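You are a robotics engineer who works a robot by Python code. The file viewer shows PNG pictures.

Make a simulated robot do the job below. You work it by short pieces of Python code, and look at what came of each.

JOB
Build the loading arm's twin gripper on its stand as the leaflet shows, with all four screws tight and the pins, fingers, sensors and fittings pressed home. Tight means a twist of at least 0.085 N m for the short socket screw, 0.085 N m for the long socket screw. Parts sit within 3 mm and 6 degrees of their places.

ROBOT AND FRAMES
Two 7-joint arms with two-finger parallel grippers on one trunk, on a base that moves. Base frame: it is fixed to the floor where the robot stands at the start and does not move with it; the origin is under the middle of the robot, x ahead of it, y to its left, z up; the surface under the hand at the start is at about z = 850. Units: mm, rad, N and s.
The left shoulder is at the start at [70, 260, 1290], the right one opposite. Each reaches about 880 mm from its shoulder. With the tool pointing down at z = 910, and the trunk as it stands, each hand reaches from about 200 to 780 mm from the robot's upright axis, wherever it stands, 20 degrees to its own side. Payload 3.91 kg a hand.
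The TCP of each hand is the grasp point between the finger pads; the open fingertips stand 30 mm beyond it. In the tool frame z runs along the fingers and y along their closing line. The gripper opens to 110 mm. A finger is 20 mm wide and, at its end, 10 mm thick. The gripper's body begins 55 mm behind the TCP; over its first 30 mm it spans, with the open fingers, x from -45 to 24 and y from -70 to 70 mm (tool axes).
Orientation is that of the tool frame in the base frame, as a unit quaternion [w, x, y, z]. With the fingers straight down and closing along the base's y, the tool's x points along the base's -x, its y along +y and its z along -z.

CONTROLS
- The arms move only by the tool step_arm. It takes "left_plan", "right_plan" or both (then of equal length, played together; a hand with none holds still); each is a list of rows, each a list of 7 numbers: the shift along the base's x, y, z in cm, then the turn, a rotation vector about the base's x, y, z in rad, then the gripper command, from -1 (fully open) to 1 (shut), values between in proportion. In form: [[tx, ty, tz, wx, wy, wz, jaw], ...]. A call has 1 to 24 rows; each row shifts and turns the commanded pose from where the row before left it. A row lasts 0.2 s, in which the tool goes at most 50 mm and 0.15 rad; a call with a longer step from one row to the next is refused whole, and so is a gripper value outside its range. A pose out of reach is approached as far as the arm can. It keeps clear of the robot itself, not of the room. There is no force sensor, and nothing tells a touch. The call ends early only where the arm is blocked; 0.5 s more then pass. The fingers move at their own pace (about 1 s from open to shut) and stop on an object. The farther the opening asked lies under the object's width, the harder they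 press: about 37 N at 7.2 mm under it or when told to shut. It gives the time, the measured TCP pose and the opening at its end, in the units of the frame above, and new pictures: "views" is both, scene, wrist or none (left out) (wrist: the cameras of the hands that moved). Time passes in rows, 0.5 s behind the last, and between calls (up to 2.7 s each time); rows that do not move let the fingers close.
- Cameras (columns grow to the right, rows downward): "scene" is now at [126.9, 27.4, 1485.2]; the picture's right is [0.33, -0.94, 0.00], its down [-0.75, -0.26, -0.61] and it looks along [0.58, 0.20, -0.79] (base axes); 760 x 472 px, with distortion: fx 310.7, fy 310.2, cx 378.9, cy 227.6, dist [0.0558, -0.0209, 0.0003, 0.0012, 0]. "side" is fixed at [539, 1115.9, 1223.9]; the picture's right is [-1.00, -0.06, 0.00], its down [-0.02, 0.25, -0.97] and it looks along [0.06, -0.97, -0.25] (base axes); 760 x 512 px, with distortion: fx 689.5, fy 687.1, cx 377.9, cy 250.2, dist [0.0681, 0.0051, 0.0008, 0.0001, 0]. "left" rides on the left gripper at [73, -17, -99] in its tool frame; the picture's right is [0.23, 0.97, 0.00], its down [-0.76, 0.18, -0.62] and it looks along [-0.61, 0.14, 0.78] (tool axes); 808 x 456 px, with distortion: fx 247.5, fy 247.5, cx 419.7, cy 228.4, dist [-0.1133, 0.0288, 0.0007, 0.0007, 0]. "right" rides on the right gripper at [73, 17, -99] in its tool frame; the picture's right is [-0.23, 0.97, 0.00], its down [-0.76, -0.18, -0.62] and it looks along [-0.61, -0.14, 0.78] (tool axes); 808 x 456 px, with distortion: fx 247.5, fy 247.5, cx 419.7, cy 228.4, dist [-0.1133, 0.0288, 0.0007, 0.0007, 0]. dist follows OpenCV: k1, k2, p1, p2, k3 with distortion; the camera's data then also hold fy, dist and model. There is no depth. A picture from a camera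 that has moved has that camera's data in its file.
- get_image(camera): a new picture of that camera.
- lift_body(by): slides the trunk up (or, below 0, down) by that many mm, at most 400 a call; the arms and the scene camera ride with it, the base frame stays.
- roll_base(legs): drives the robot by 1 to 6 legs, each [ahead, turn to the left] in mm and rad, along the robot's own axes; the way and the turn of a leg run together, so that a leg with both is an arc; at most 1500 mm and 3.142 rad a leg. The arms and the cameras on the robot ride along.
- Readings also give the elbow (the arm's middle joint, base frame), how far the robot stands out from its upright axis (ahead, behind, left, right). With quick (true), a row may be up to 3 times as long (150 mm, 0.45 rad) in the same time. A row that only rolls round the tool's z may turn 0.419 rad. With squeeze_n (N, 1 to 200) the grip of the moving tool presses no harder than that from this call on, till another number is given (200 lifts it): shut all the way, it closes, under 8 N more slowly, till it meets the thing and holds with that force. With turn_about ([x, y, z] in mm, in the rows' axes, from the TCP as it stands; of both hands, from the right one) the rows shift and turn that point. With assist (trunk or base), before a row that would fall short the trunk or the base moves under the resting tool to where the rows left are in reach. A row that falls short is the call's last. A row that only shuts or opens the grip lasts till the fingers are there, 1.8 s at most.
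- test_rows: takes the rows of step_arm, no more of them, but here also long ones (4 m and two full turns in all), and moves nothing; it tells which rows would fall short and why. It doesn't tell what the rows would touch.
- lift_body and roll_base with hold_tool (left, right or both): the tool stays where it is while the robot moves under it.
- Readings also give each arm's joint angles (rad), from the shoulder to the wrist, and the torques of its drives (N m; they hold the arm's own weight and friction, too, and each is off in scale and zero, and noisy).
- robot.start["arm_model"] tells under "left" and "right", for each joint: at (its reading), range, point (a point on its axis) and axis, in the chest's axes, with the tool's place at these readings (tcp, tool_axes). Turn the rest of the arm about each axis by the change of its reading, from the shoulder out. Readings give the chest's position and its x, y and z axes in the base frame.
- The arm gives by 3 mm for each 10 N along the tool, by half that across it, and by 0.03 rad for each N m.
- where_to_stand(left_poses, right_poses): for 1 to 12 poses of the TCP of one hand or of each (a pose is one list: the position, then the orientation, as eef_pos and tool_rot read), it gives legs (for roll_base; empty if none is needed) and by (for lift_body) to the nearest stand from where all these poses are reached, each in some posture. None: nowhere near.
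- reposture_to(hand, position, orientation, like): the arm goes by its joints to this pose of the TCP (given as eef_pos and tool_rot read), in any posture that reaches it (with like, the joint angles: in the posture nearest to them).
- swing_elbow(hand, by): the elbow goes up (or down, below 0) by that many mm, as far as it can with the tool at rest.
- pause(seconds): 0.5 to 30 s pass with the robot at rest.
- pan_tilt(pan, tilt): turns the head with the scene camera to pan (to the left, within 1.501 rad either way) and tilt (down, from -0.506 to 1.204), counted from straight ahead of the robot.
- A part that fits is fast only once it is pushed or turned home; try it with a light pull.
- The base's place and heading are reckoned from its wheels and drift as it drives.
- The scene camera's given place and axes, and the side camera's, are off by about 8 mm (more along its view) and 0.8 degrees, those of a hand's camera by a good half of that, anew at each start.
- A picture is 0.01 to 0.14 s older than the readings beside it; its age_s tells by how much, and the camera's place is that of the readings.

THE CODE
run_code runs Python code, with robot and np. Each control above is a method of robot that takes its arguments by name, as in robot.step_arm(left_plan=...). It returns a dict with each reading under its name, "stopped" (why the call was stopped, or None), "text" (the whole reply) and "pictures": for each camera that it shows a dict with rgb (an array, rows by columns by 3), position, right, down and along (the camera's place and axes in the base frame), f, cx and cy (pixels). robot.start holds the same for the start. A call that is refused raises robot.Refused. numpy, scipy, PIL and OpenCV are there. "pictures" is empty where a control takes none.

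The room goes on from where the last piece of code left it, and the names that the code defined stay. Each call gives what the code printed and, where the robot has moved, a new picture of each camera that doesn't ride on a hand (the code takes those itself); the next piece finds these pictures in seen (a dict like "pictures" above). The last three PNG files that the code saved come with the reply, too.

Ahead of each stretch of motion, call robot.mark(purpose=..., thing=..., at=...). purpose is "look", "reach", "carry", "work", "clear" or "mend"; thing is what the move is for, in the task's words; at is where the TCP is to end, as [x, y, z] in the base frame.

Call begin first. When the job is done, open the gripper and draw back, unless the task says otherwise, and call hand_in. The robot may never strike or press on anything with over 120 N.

Request:
begin()

```text
The code runs in /workdir/runs/start0.
clock: 0.0
left_eef_pos: [414.4, 378.8, 1143.1]
left_tool_rot: [0.0, 0.0, 1.0, 0.001]
left_width: 110.3
left_joint angles: [-0.616, 2.295, 0.618, 2.21, -1.108, 0.374, 2.731]
left_joint torques: [15.31, 9.41, 6.5, -3.49, 0.05, -0.36, -0.03]
left_elbow: [243.6, 533.9, 1491.0]
right_eef_pos: [456.8, -25.9, 1119.3]
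right_tool_rot: [0.0, -0.001, 1.0, 0.0]
right_width: 110.0
right_joint angles: [1.95, 0.084, -1.751, 1.826, -1.332, 0.328, -2.965]
right_joint torques: [20.86, 3.51, 8.06, -1.57, 0.08, -0.09, -0.13]
right_elbow: [425.0, -261.1, 1423.9]
trunk travel left (down, up): [-800.0, 140.0]
robot x, y, heading: [-2.9, -1.5, 0.001]
stands out: [501.0, 284.0, 613.0, 329.0]
chest position: [-0.4, -0.6, 1289.5]
chest axes: [[1.0, 0.0, -0.0002], [0.0, 1.0, -0.0002], [0.0002, 0.0002, 1.0]]
head pan, tilt: [0.34, 0.913]
at 0 s; pictures: scene, side
```

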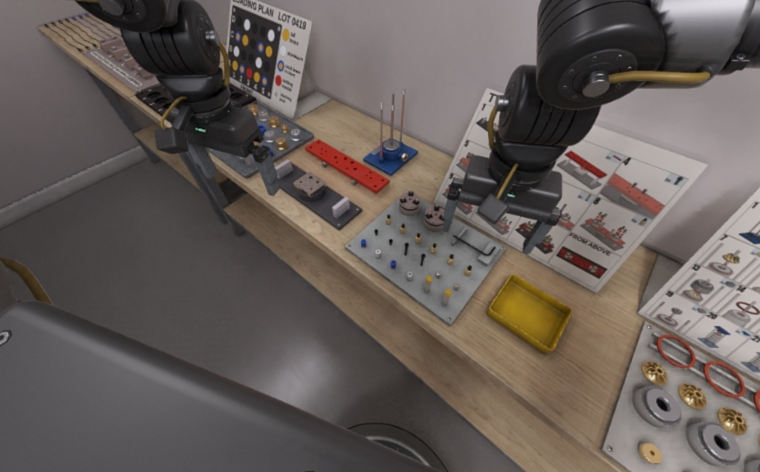

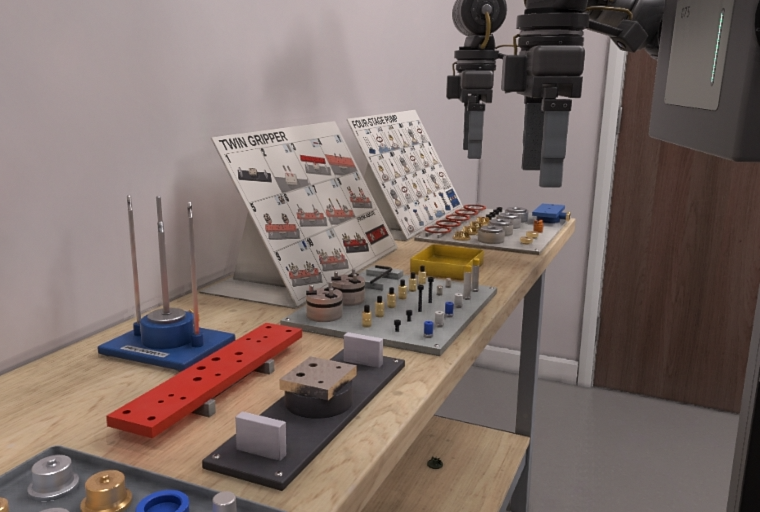

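```python
import cv2, os, json
from PIL import Image
print(os.getcwd())
print(robot.start.keys())
print(robot.start['arm_model'])
def save(p,name,s=1,crop=None):
    im=p['rgb'] if isinstance(p,dict) else p
    if crop: im=im[crop[1]:crop[3],crop[0]:crop[2]]
    if s!=1: im=cv2.resize(im,None,fx=s,fy=s,interpolation=cv2.INTER_CUBIC)
    Image.fromarray(im).save(name)
r=robot.get_image(camera='right'); print(r.keys()); print(r['text'])
R0=r['pictures']['right']
l=robot.get_image(camera='left'); L0=l['pictures']['left']
print({k:v for k,v in R0.items() if k!='rgb'})
save(R0,'r0.png',2); save(L0,'l0.png',2)
```

```text
/workdir/runs/start0
dict_keys(['stopped', 'text', 'clock', 'left_eef_pos', 'left_tool_rot', 'left_width', 'left_joint angles', 'left_joint torques', 'left_elbow', 'right_eef_pos', 'right_tool_rot', 'right_width', 'right_joint angles', 'right_joint torques', 'right_elbow', 'trunk travel left (down, up)', 'robot x, y, heading', 'stands out', 'chest position', 'chest axes', 'head pan, tilt', 'pictures', 'arm_model'])
{'left': {'at': [-0.61662, 2.29546, 0.61872, 2.20889, -1.10741, 0.37298, 2.73127], 'range': [[-1.15192, 2.96706], [-0.40143, 2.56563], [-2.56563, 2.56563], [0.03491, 2.51327], [-1.46608, 1.46608], [-2.00713, 2.00713], [-3.00197, 3.00197]], 'point': [[69.8, 187.6, 0.1], [69.8, 259.9, 0.1], [113.3, 344.9, 61.5], [243.2, 531.3, 201.2], [387.4, 367.7, 116.0], [413.3, 379.0, 43.8], [413.3, 379.0, -11.2]], 'axis': [[0.0, -1.0, -0.0002], [0.8159, 0.0001, -0.5782], [-0.3832, -0.7486, -0.541], [0.1205, 0.5402, -0.8329], [-0.8533, -0.3723, -0.3649], [-0.3999, 0.9166, -0.0001], [-0.0006, -0.0002, 1.0]], 'slides': [False, False, False, False, False, False, False], 'tcp': [413.4, 379.0, -146.2], 'tool_axes': [[-1.0, -0.001, -0.0006], [-0.001, 1.0, 0.0002], [0.0006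, 0.0002, -1.0]]}, 'right': {'at': [1.94918, 0.0829, -1.74987, 1.82527, -1.33221, 0.32795, -2.96479], 'range': [[-1.15192, 2.96706], [-0.40143, 2.56563], [-2.56563, 2.56563], [0.03491, 2.51327], [-1.46608, 1.46608], [-2.00713, 2.00713], [-3.00197, 3.00197]], 'point': [[69.8, -188.0, 0.1], [69.8, -260.4, 0.0], [174.9, -269.8, 41.8], [424.6, -261.3, 135.2], [431.2, -31.1, 93.3], [455.8, -26.7, 19.9], [455.8, -26.7, -35.1]], 'axis': [[0.0, -1.0, -0.0002], [0.3696, 0.0002, -0.9292], [0.926, -0.0829, 0.3683], [-0.3499, 0.1774, 0.9198], [0.9318, 0.1665, 0.3224], [-0.176, 0.9844, 0.0002], [0.0002, 0.0003, -1.0]], 'slides': [False, False, False, False, False, False, False], 'tcp': [455.8, -26.6, -170.1], 'tool_axes': [[-1.0, -0.0002, -0.0002], [-0.0002, 1.0, 0.0003], [0.0002, 0.0003, -1.0]]}}
dict_keys(['stopped', 'text', 'taken', 'pictures'])
taken
{'position': array([ 383.9,   -9.4, 1218.7]), 'right': array([ 2.271e-01,  9.739e-01, -2.000e-04]), 'down': array([ 0.7615, -0.1775,  0.6234]), 'along': array([ 0.607 , -0.1418, -0.7819]), 'f': 247.5, 'cx': 419.7, 'cy': 228.4, 'fy': 247.5, 'dist': array([-0.1133,  0.0288,  0.0007,  0.0007,  0.    ]), 'model': 'radial', 'age_s': 0.032}
at 0 s; pictures: r0.png, l0.png
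```

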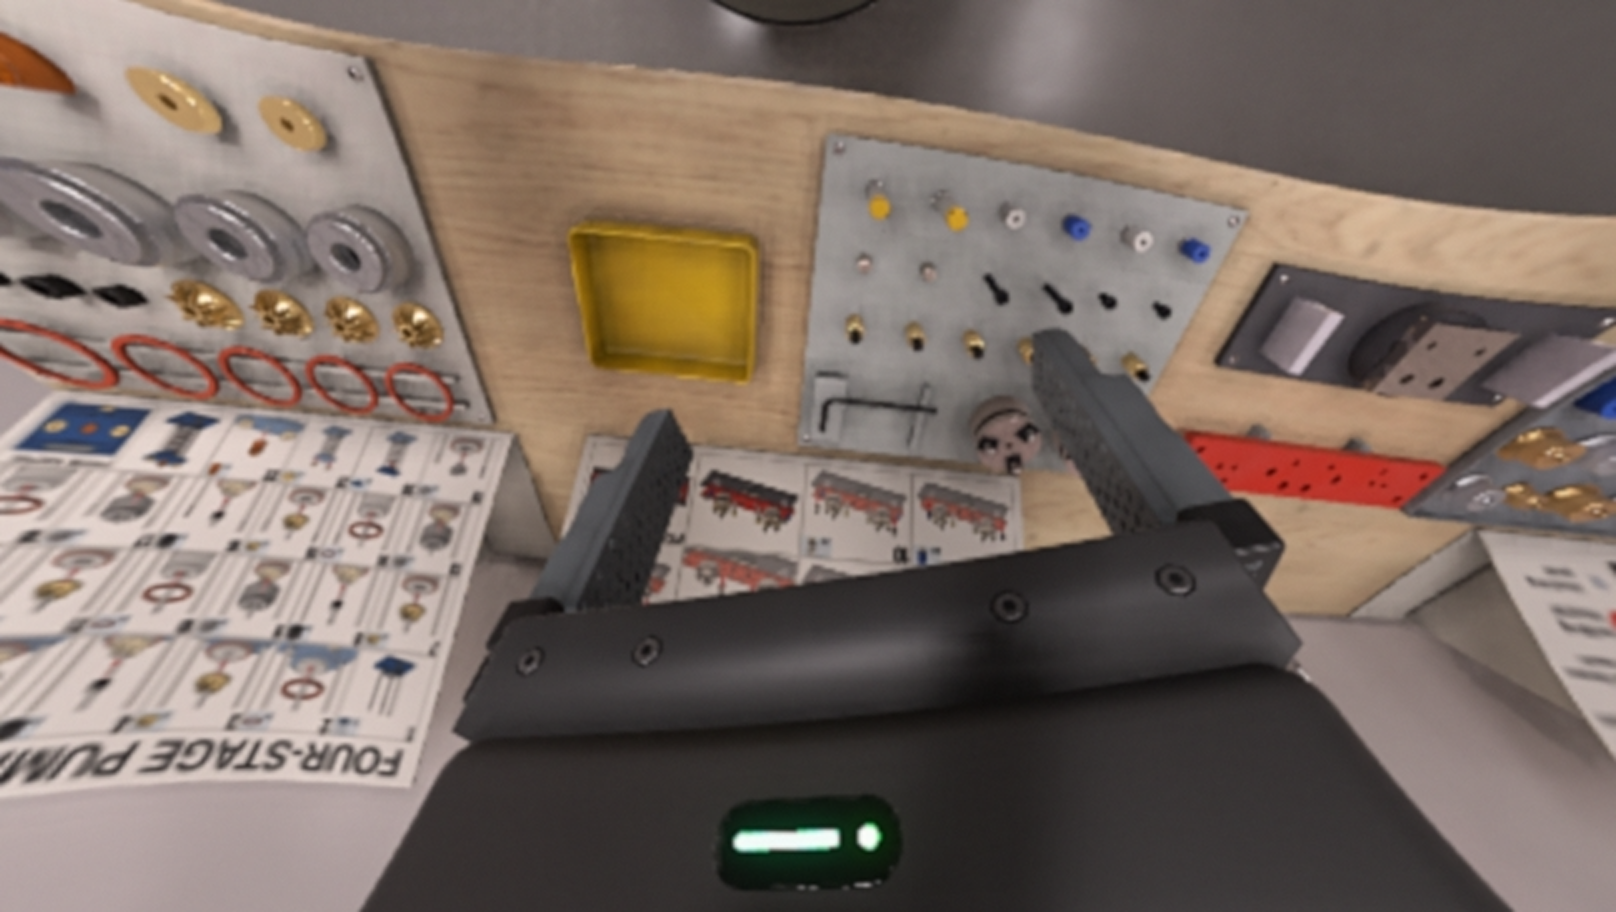

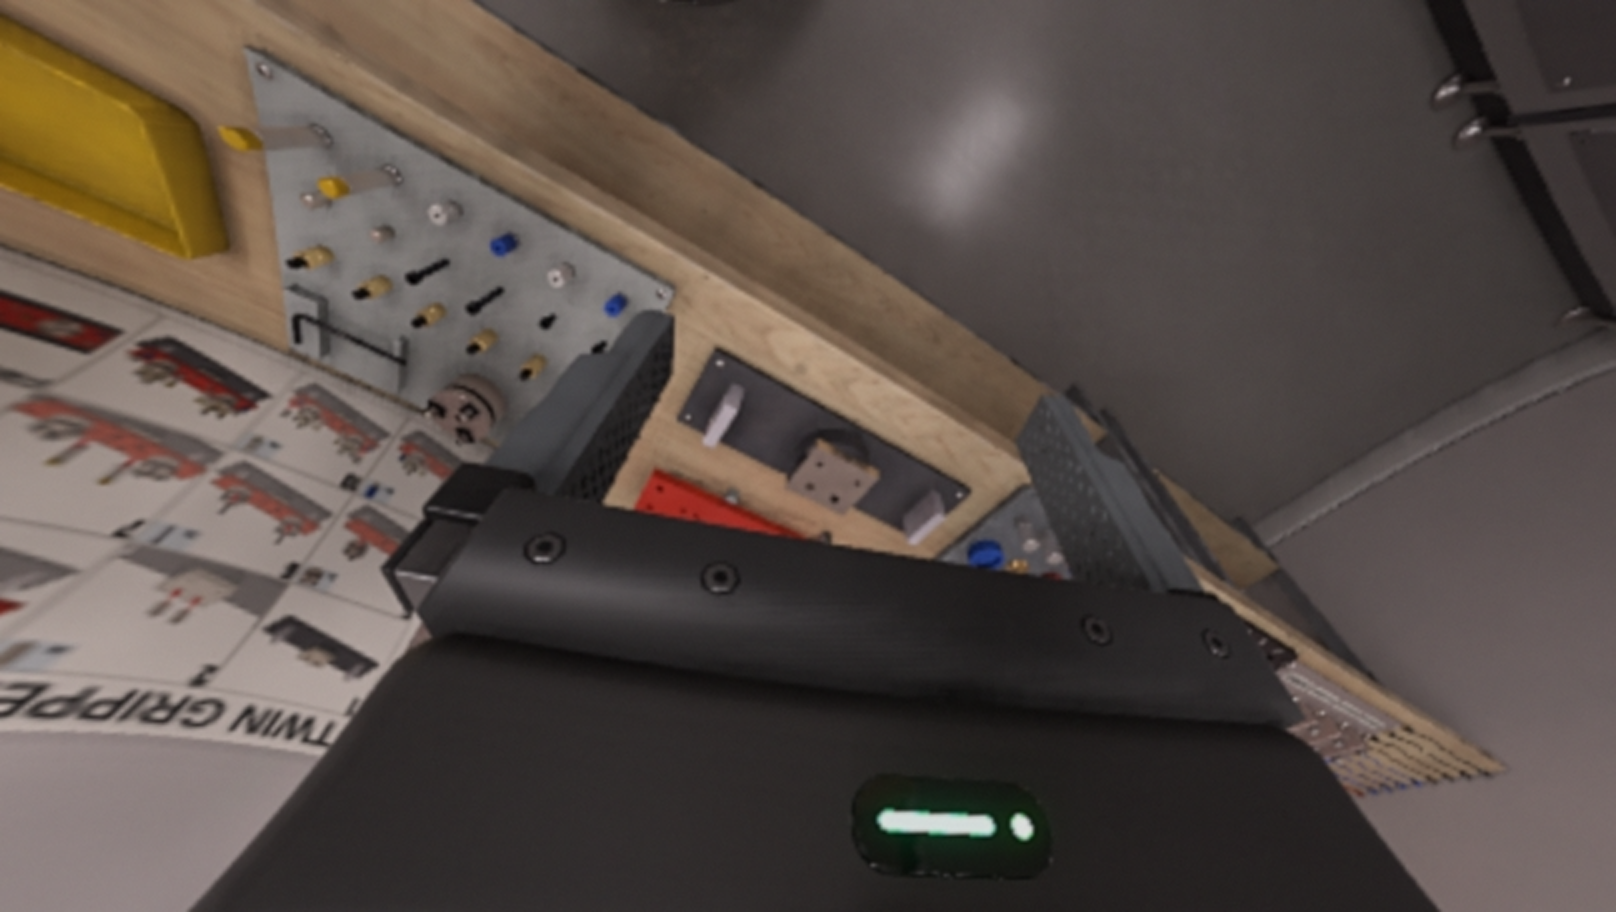

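```python
S0=robot.get_image(camera='side')['pictures']['side']
C0=robot.get_image(camera='scene')['pictures']['scene']
save(S0,'a.png',6,(200,110,420,320)); save(S0,'b.png',4,(90,240,510,500)); save(C0,'c.png',4,(250,80,720,360))
```

```text
at 0 s; pictures: a.png, b.png, c.png
```

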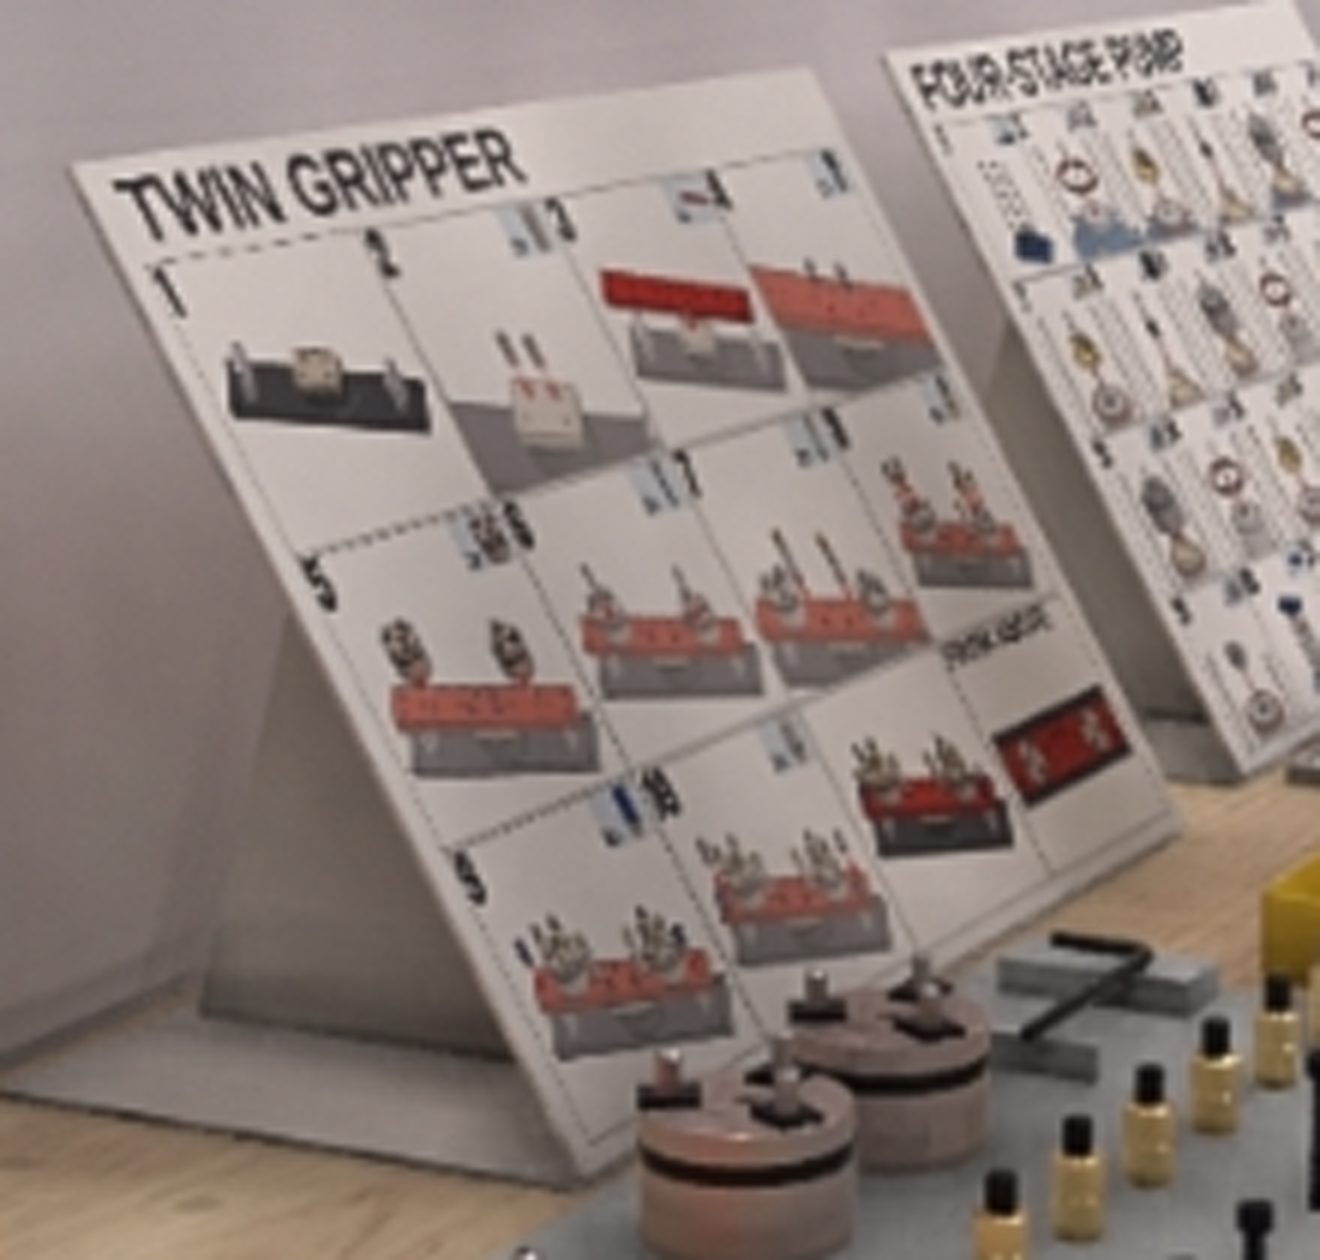

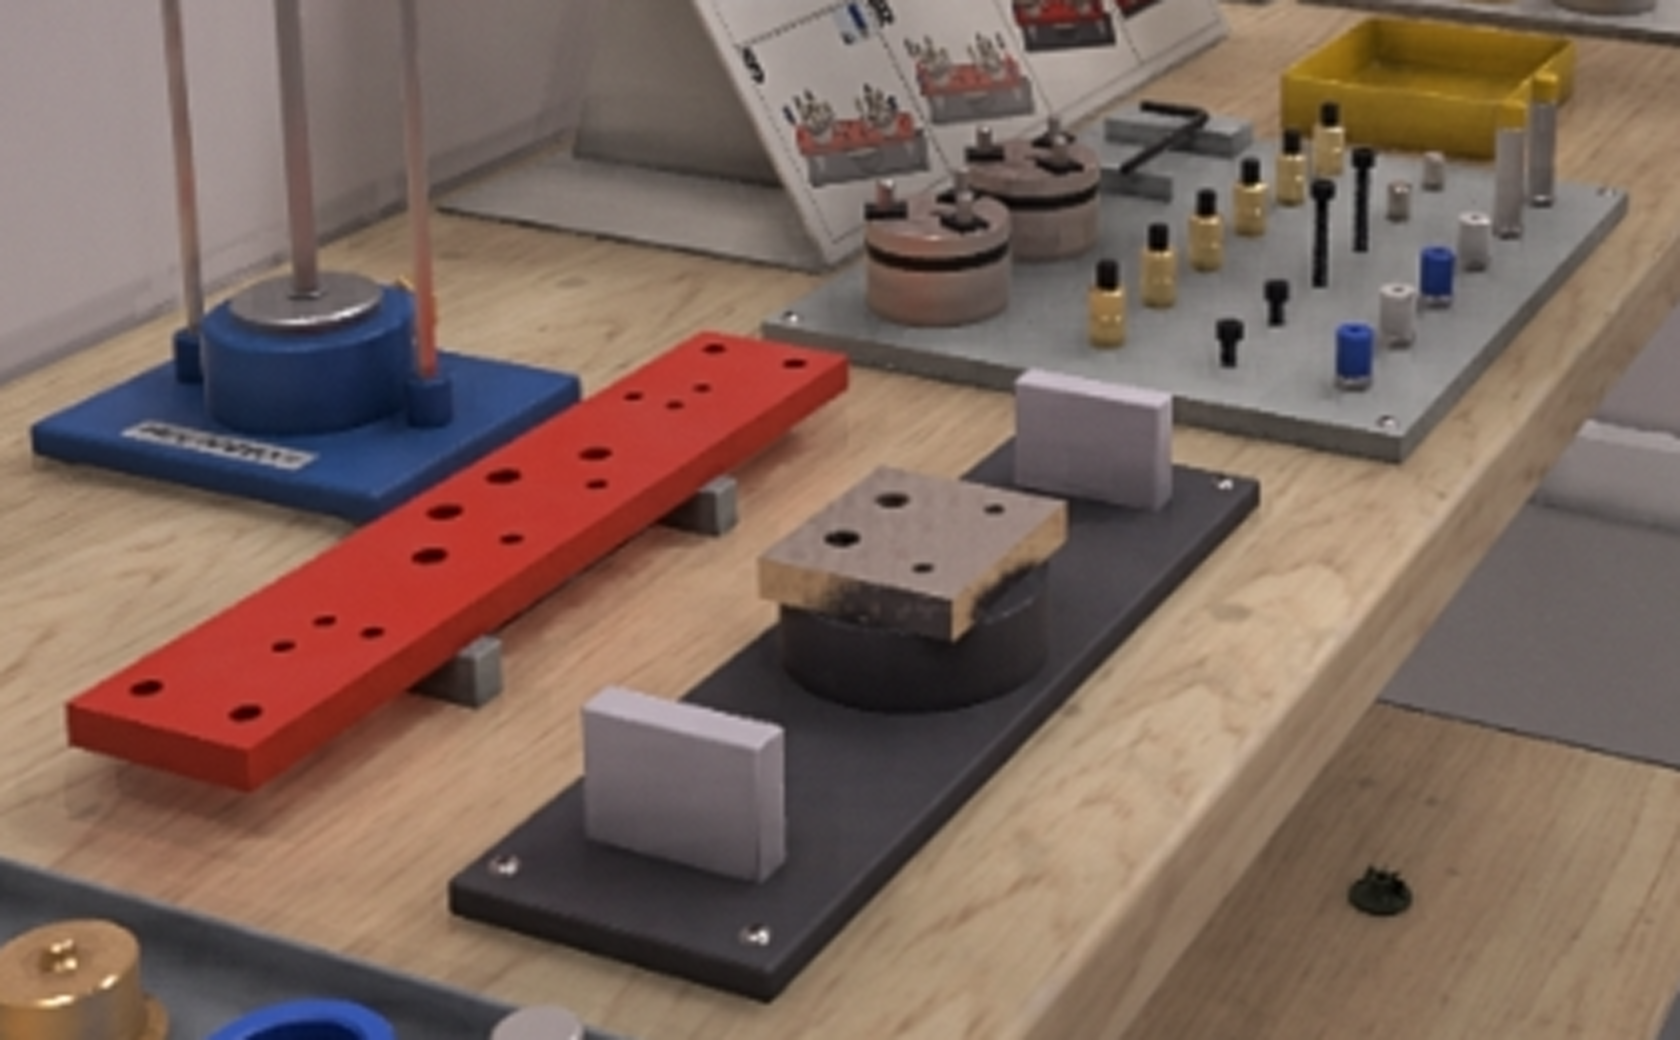

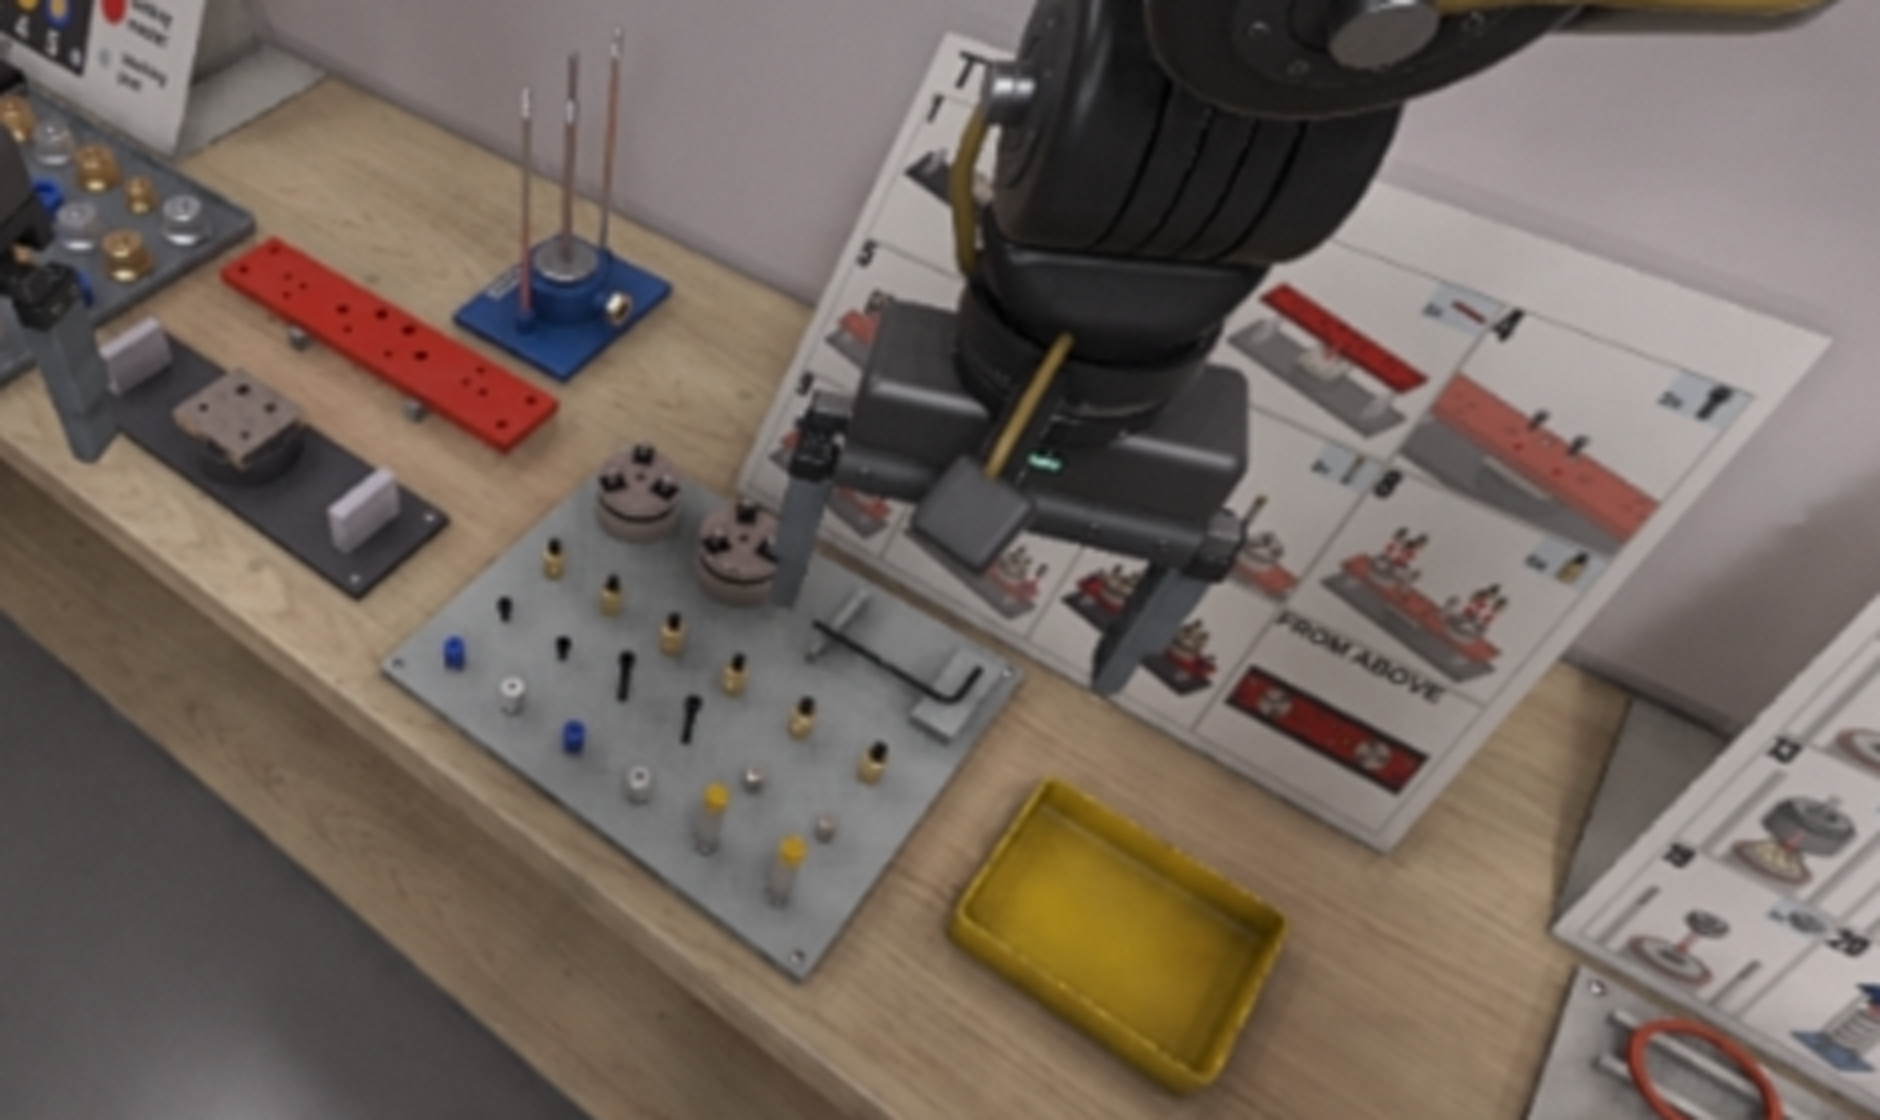

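```python
from scipy.spatial.transform import Rotation as Rot
def K(p): return np.array([[p['f'],0,p['cx']],[0,p.get('fy',p['f']),p['cy']],[0,0,1.]])
def Rc(p):
    M=np.array([p['right'],p['down'],p['along']],float).T
    U,_,V=np.linalg.svd(M); return U@V
def ray(p,uv):
    uv=np.array(uv,float).reshape(-1,1,2)
    n=cv2.undistortPointsIter(uv,K(p),np.array(p['dist'],float),None,None,(3,100,1e-10)).reshape(-1,2)
    d=np.c_[n,np.ones(len(n))]@Rc(p).T
    return d/np.linalg.norm(d,axis=1,keepdims=True)
def onz(p,uv,z):
    d=ray(p,uv); o=np.array(p['position'],float)
    t=(z-o[2])/d[:,2]; r=o+d*t[:,None]
    return r[0] if np.ndim(uv)==1 else r
def proj(p,X):
    X=np.array(X,float); one=X.ndim==1; X=X.reshape(-1,3)
    c=(X-np.array(p['position']))@Rc(p)
    uv=cv2.projectPoints(c,np.zeros(3),np.zeros(3),K(p),np.array(p['dist'],float))[0].reshape(-1,2)
    return uv[0] if one else uv
def tri(obs):
    A=np.zeros((3,3));b=np.zeros(3)
    for p,uv in obs:
        d=ray(p,uv)[0];M=np.eye(3)-np.outer(d,d);A+=M;b+=M@np.array(p['position'])
    X=np.linalg.solve(A,b)
    return X,[np.round(proj(p,X)-np.array(uv),1) for p,uv in obs]
np.set_printoptions(precision=2,suppress=True,linewidth=150)
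def sb(x,y): return (90+(x+.5)/4-.5,240+(y+.5)/4-.5)
def sc(x,y): return (250+(x+.5)/4-.5,80+(y+.5)/4-.5)
def h2(x,y): return ((x+.5)/2-.5,(y+.5)/2-.5)
pts={'trayscrew_nl':[(S0,sb(1386,421)),(C0,sc(397,663)),(R0,h2(1234,219)),(L0,h2(663,293))],
'trayscrew_nr':[(S0,sb(1604,192)),(C0,sc(797,957)),(R0,h2(839,147)),(L0,h2(264,69))],
'standscrew_nr':[(S0,sb(1224,484)),(C0,sc(354,578)),(R0,h2(1284,278)),(L0,h2(720,363))],
'flange_pinhole_r':[(S0,sb(891,499)),(C0,sc(270,408)),(R0,h2(1408,379)),(L0,h2(811,486))],
'flange_pinhole_l':[(S0,sb(842,538)),(C0,sc(243,391)),(R0,h2(1437,383)),(L0,h2(835,500))],
'bar_hole_rn':[(S0,sb(795,363)),(C0,sc(502,424))],
'bar_hole_ln':[(S0,sb(245,712)),(C0,sc(243,270))],
'blue1':[(S0,sb(1354,330)),(C0,sc(454,645)),(R0,h2(1200,252)),(L0,h2(612,307))],
}
for k,o in pts.items(): print(k,*tri(o))
print(onz(C0,sc(1385,853),850),onz(C0,sc(740,492),850))
```

```text
trayscrew_nl [511.02 246.65 859.68] [array([1.1, 3.7]), array([-2.2, -2. ]), array([-1.1, -2. ]), array([-4.9,  1.1])]
trayscrew_nr [412.3  -21.14 856.26] [array([0.8, 3.3]), array([-2.4, -2.7]), array([-3.3, -2.7]), array([-7.1,  0.2])]
standscrew_nr [564.2  298.55 858.91] [array([0.8, 3.4]), array([-1.8, -2. ]), array([-0.8, -2. ]), array([-4.1,  0.7])]
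flange_pinhole_r [654.8  398.51 896.11] [array([1.3, 3.7]), array([-2.3, -2.2]), array([-1.3, -1.9]), array([-4.2,  1. ])]
flange_pinhole_l [664.65 424.16 896.34] [array([1.1, 3.4]), array([-2.4, -2.5]), array([-1.4, -1.7]), array([-4.1,  0. ])]
bar_hole_rn [710.57 243.25 877.22] [array([2. , 1.9]), array([ 0.5, -1.3])]
bar_hole_ln [803.82 490.   876.43] [array([3.4, 3.3]), array([ 0.4, -1.5])]
blue1 [522.29 212.46 879.26] [array([0.7, 3.5]), array([-2.1, -1.9]), array([-1.2, -2.3]), array([-4.9,  1.3])]
[ 578.05 -313.88  850.  ] [723.43  75.62 850.  ]
at 0 s; pictures: none, as the robot has not moved
```

```python
import time
def sa(x,y): return (200+(x+.5)/6-.5,110+(y+.5)/6-.5)
a=np.deg2rad(-20.2); U=np.array([np.cos(a),np.sin(a),0]); V=np.array([-np.sin(a),np.cos(a),0])
def uv_(X): X=np.array(X); return np.array([X@U,X@V,X[2]])
pts={'leaf_tl':[(S0,sa(70,163)),(C0,sc(948,33))],'leaf_tr':[(S0,sa(808,68)),(C0,sc(1832,343))],'leaf_br':[(S0,sa(1183,828)),(C0,sc(1385,853))],'leaf_bl':[(S0,sa(585,1180)),(C0,sc(738,490))],
'rod_near':[(S0,(191,203)),(C0,sc(526,90))],'rod_far':[(S0,(129.5,196)),(C0,sc(618,32))]}
for k,o in pts.items():
    X,e=tri(o); print(k,X,uv_(X),e)
for q in [(300,257),(420,345),(560,440)]: print('edge',uv_(onz(C0,q,850)))
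for z in [0,100,200,300]:
    print(z,onz(C0,(400,423),z),onz(R0,h2(795,23),z),onz(L0,h2(700,4),z))
save(C0,'a.png',3,(150,200,700,472))
for k in ['left_joint torques','right_joint torques','left_eef_pos','left_tool_rot']: print(robot.start[k])
```

```text
leaf_tl [ 865.76   27.1  1115.47] [ 803.15  324.38 1115.47] [array([1.8, 3.1]), array([ 0.6, -2.6])]
leaf_tr [ 718.21 -364.22 1115.16] [ 799.8   -93.82 1115.16] [array([1.1, 1.7]), array([ 1.3, -2.4])]
leaf_br [ 581.16 -314.47  852.36] [654.   -94.45 852.36] [array([1.4, 1.2]), array([ 0.8, -1.6])]
leaf_bl [728.02  76.89 852.85] [656.7  323.55 852.85] [array([2. , 1.9]), array([ 0.6, -1.5])]
rod_near [ 824.9   267.49 1056.39] [ 681.8   535.87 1056.39] [array([1.7, 2.5]), array([ 0.2, -1.6])]
rod_far [ 916.01  234.08 1056.12] [ 778.85  535.98 1056.12] [array([2.6, 4. ]), array([ 0.4, -2.5])]
edge [298.35 472.01 850.  ]
edge [312.81 132.01 850.  ]
edge [ 336.43 -131.32  850.  ]
0 [302.5   0.1   0. ] [256.93 -70.4    0.  ] [263.25  58.89   0.  ]
100 [290.68   1.94 100.  ] [267.35 -65.39 100.  ] [269.49  83.27 100.  ]
200 [278.86   3.78 200.  ] [277.77 -60.39 200.  ] [275.72 107.64 200.  ]
300 [267.03   5.62 300.  ] [288.19 -55.38 300.  ] [281.95 132.02 300.  ]
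[15.31, 9.41, 6.5, -3.49, 0.05, -0.36, -0.03]
[20.86, 3.51, 8.06, -1.57, 0.08, -0.09, -0.13]
[414.4, 378.8, 1143.1]
[0.0, 0.0, 1.0, 0.001]
at 0 s; pictures: a.png
```

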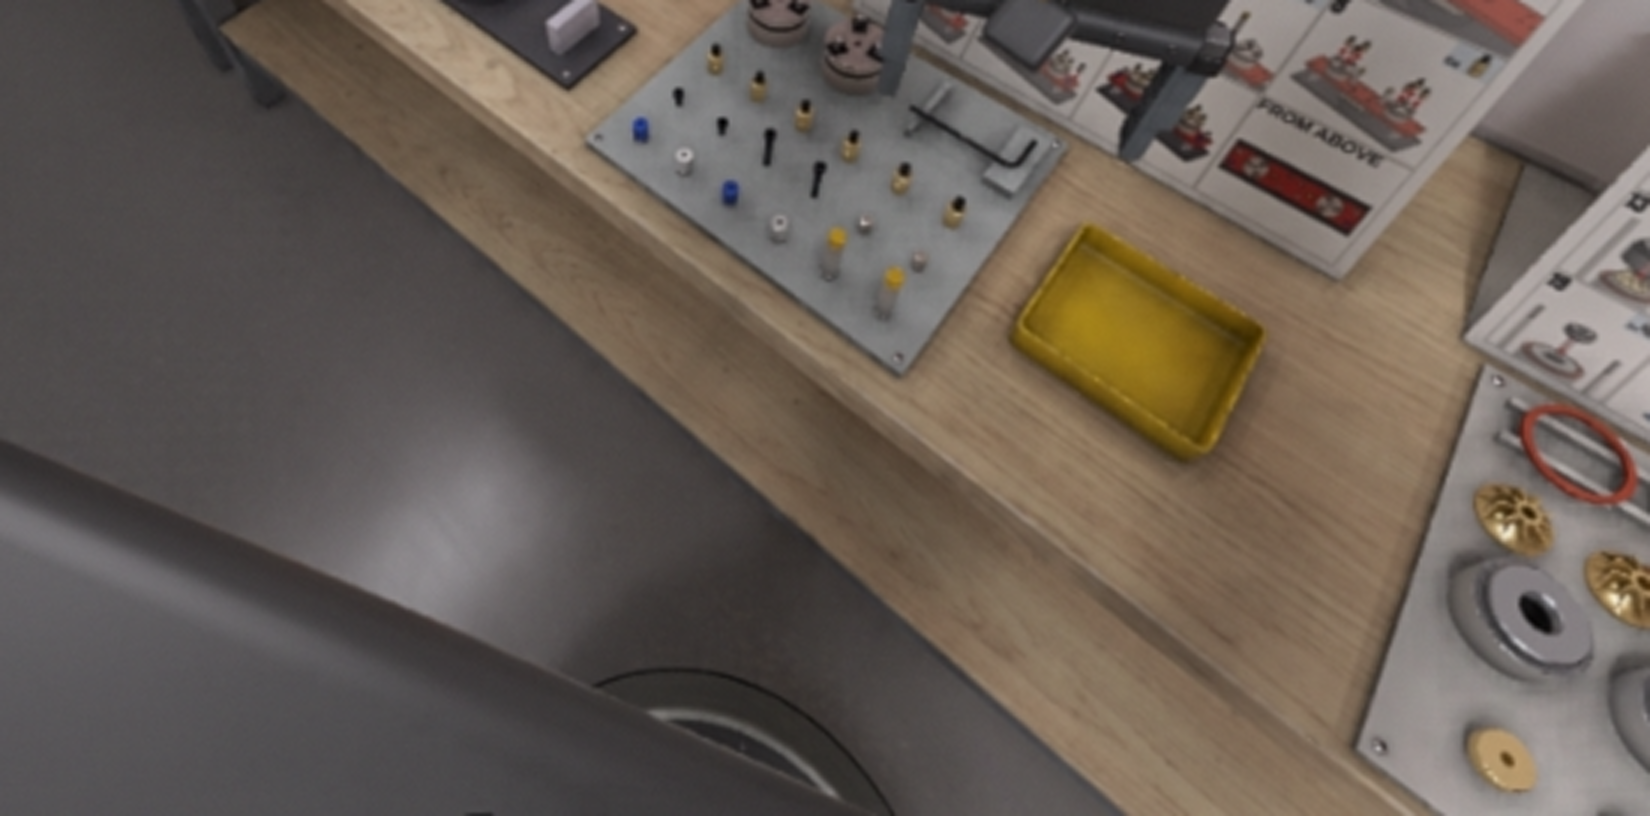

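```python
print('edge',uv_(onz(C0,(150+870/3,200+380/3),850)),uv_(onz(C0,(150+1410/3,200+795/3),850)))
print('cart',uv_(onz(L0,h2(1440,100),0)),uv_(onz(L0,h2(1460,140),0)),uv_(onz(L0,h2(1570,318),0)))
robot.mark(purpose='look',thing='the way along the bench',at=[414,379,1143])
r=robot.pan_tilt(pan=1.5,tilt=0.55); print(r['text'])
C1=r['pictures']['scene']; save(C1,'a.png',2)
```

```text
edge [369.42 121.48 850.  ] [ 364.8  -214.78  850.  ]
cart [-525.34 1540.42    0.  ] [-524.18 1667.11    0.  ] [-534.25 2441.96    0.  ]
clock: 1.8
left_eef_pos: [414.4, 378.8, 1143.1]
left_tool_rot: [0.0, 0.0, 1.0, 0.001]
left_width: 110.3
left_joint angles: [-0.616, 2.295, 0.618, 2.21, -1.108, 0.374, 2.731]
left_joint torques: [15.2, 9.36, 6.64, -3.42, 0.1, -0.35, -0.01]
left_elbow: [243.6, 533.9, 1491.0]
right_eef_pos: [456.8, -25.9, 1119.3]
right_tool_rot: [0.0, -0.001, 1.0, 0.0]
right_width: 110.0
right_joint angles: [1.95, 0.084, -1.751, 1.826, -1.332, 0.328, -2.965]
right_joint torques: [20.53, 3.21, 8.02, -1.72, 0.09, -0.23, -0.31]
right_elbow: [425.0, -261.1, 1423.9]
trunk travel left (down, up): [-800.0, 140.0]
robot x, y, heading: [-2.9, -1.5, 0.001]
stands out: [501.0, 284.0, 613.0, 329.0]
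chest position: [-0.4, -0.6, 1289.5]
chest axes: [[1.0, 0.0, -0.0002], [0.0, 1.0, -0.0002], [0.0002, 0.0002, 1.0]]
head pan, tilt: [1.499, 0.55]
at 2 s; pictures: scene, side, a.png
```

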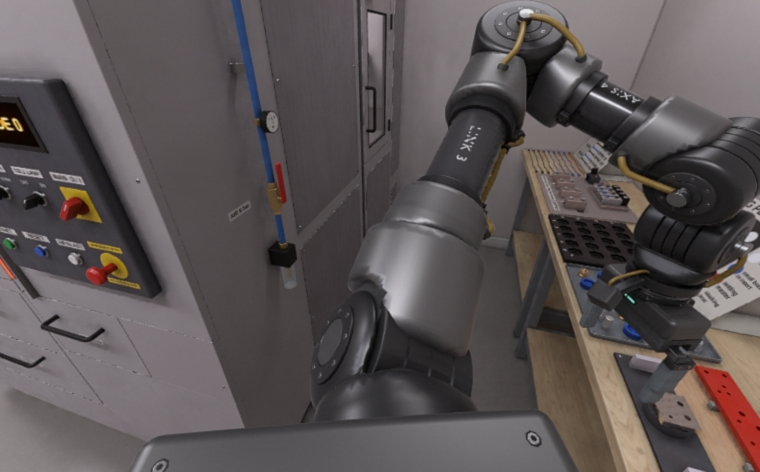

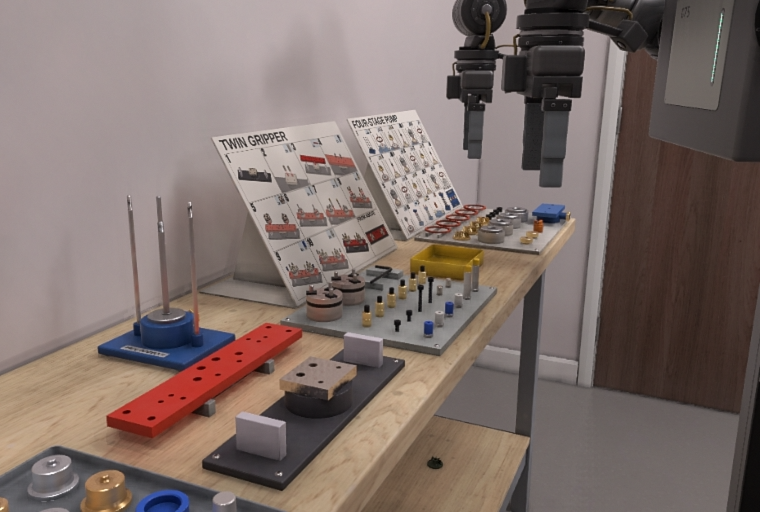

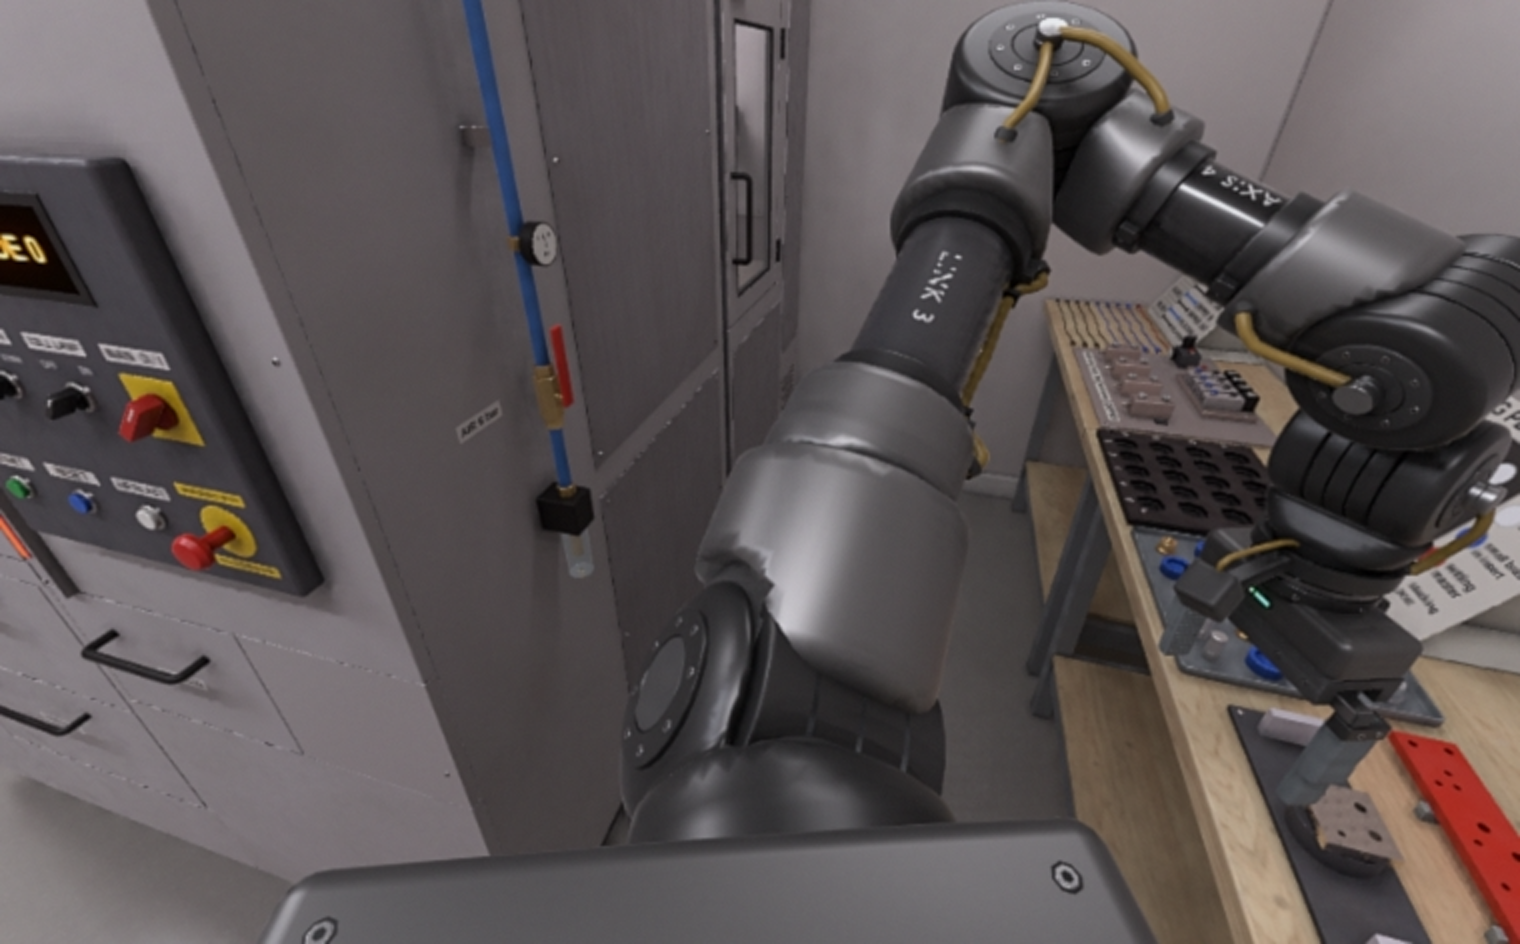

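```python
print(C1['position'])
for z in [0,100]:
    print(z,[uv_(onz(C1,h2(*q),z)) for q in [(15,778),(140,835),(280,892),(605,840),(622,810)]])
for q in [(165,0),(330,400),(490,855),(525,0),(600,480),(195,550),(565,510),(540,243)]:
    d=ray(C1,h2(*q))[0]; d=uv_(d); print(q,d,np.degrees(np.arctan2(d[1],d[0])))
print(uv_(C1['position']))
save(L0,'a.png',4,(600,0,808,300))
```

```text
[  57.4   98.8 1518.1]
0 [array([-2019.93,   504.54,     0.  ]), array([-1572.18,   491.15,     0.  ]), array([-1156.74,   485.45,     0.  ]), array([-536.43,  764.32,    0.  ]), array([-529.88,  835.94,    0.  ])]
100 [array([-1885.57,   478.72,   100.  ]), array([-1467.31,   466.21,   100.  ]), array([-1079.25,   460.89,   100.  ]), array([-499.79,  721.38,  100.  ]), array([-493.68,  788.29,  100.  ])]
(165, 0) [-0.8   0.6   0.05] 143.1428276799401
(330, 400) [-0.74  0.56 -0.37] 143.05517259500357
(490, 855) [-0.44  0.31 -0.84] 144.9463513302152
(525, 0) [-0.54  0.84  0.07] 122.71695745152532
(600, 480) [-0.46  0.71 -0.54] 123.06457284858597
(195, 550) [-0.79  0.37 -0.48] 154.7558449665856
(565, 510) [-0.5   0.66 -0.57] 127.08173451906927
(540, 243) [-0.56  0.8  -0.21] 124.74051569298959
[  19.75  112.54 1518.1 ]
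at 2 s; pictures: a.png
```

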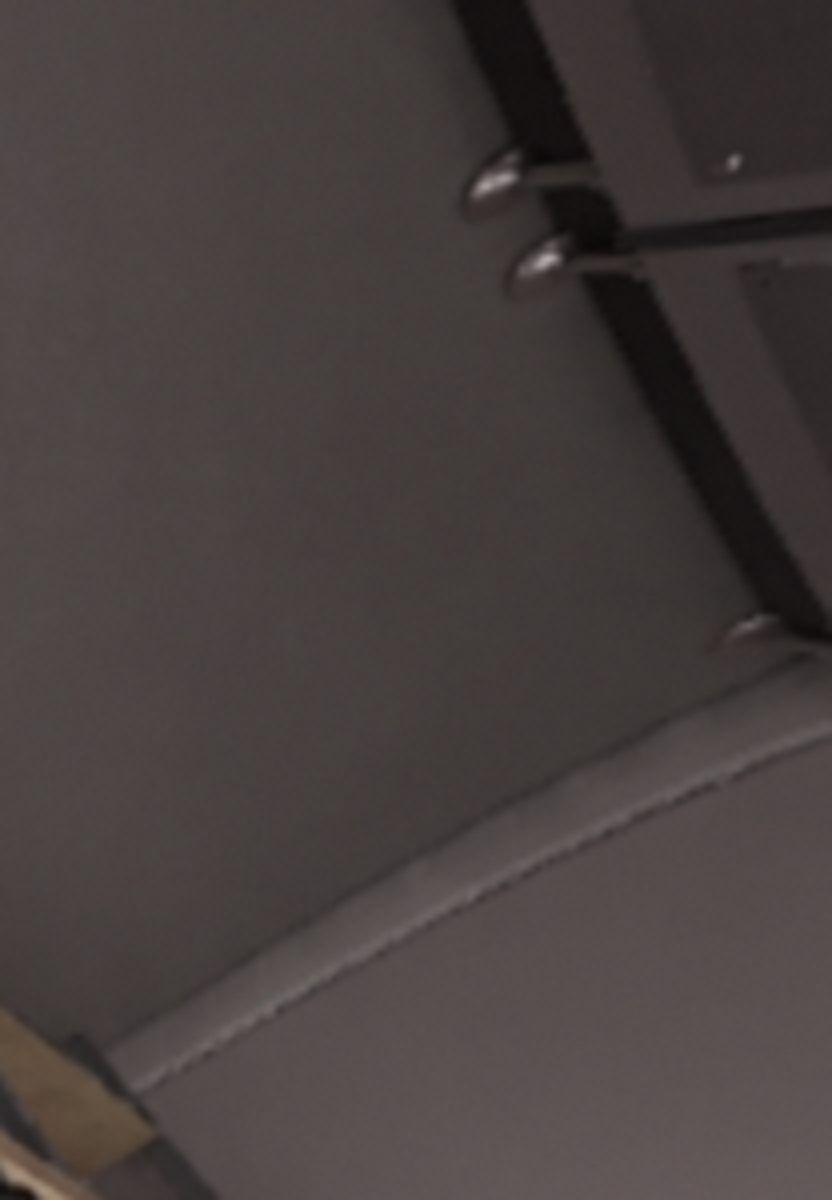

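```python
from scipy.optimize import least_squares
AM=robot.start['arm_model']
def fk(hand,q,allpts=False):
    m=AM[hand]; R=np.eye(3); t=np.zeros(3); P=[]
    for i in range(7):
        ax=np.array(m['axis'][i]); ax=ax/np.linalg.norm(ax); p=np.array(m['point'][i])
        P.append(R@p+t)
        Ri=Rot.from_rotvec(ax*(q[i]-m['at'][i])).as_matrix()
        t=R@(p-Ri@p)+t; R=R@Ri
    T=R@np.array(m['tcp'])+t; Rt=R@np.array(m['tool_axes']).T
    return (T,Rt,np.array(P)) if allpts else (T,Rt)
RD=np.diag([-1.,1,-1])
def Rz(a): return Rot.from_rotvec([0,0,a]).as_matrix()
def ik(hand,T,R,q0,elb=None,w=0.02):
    rg=np.array(AM[hand]['range'])
    def f(q):
        t,r,P=fk(hand,q,True)
        e=[t-T,200*Rot.from_matrix(r@R.T).as_rotvec(),0.3*(q-q0)]
        if elb is not None: e.append(w*(P[3]-elb))
        return np.concatenate(e)
    s=least_squares(f,np.clip(q0,rg[:,0]+.03,rg[:,1]-.03),bounds=(rg[:,0]+.02,rg[:,1]-.02))
    t,r,P=fk(hand,s.x,True)
    return s.x,np.linalg.norm(t-T),P
ql=np.array(robot.start['left_joint angles']); qr=np.array(robot.start['right_joint angles'])
for T in [(420,230,-130),(400,240,-110),(450,200,-140)]:
  for elb in [(200,260,350),(400,260,200)]:
    q,e,P=ik('left',np.array(T,float),RD,ql,np.array(elb)); print(T,q,round(e,1),P[3],P[4])
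print(robot.test_rows(left_plan=[[0,-15,2,0,0,0,-1]])['text'])
```

```text
(420, 230, -130) [-1.08  2.48  1.39  2.15 -1.45  0.44  2.98] 13.9 [353.48 466.9  144.47] [412.2  240.52 133.37]
(420, 230, -130) [-1.08  2.48  1.39  2.15 -1.45  0.44  2.98] 13.8 [353.52 466.92 144.35] [412.24 240.53 133.29]
(400, 240, -110) [-1.01  2.44  1.39  2.21 -1.45  0.52  2.98] 16.8 [334.26 480.09 160.55] [391.05 253.09 152.39]
(400, 240, -110) [-1.01  2.44  1.39  2.21 -1.45  0.52  2.98] 16.8 [334.32 480.1  160.43] [391.1  253.11 152.31]
(450, 200, -140) [-1.13  2.55  1.4   2.06 -1.42  0.39  2.98] 13.4 [371.03 447.04 135.75] [435.02 222.1  124.38]
(450, 200, -140) [-1.13  2.55  1.4   2.06 -1.42  0.39  2.98] 13.4 [371.03 447.04 135.75] [435.03 222.11 124.37]
left hand would fall short: row 1 (row 1: joint 7 at its end (1 is at the shoulder); short by 65.0 mm and 0.0 rad; the last pose is in reach with the trunk moved by -150.0 mm; with assist the robot looks for a place from which the rows are in reach)
at 2 s; pictures: scene, side
```

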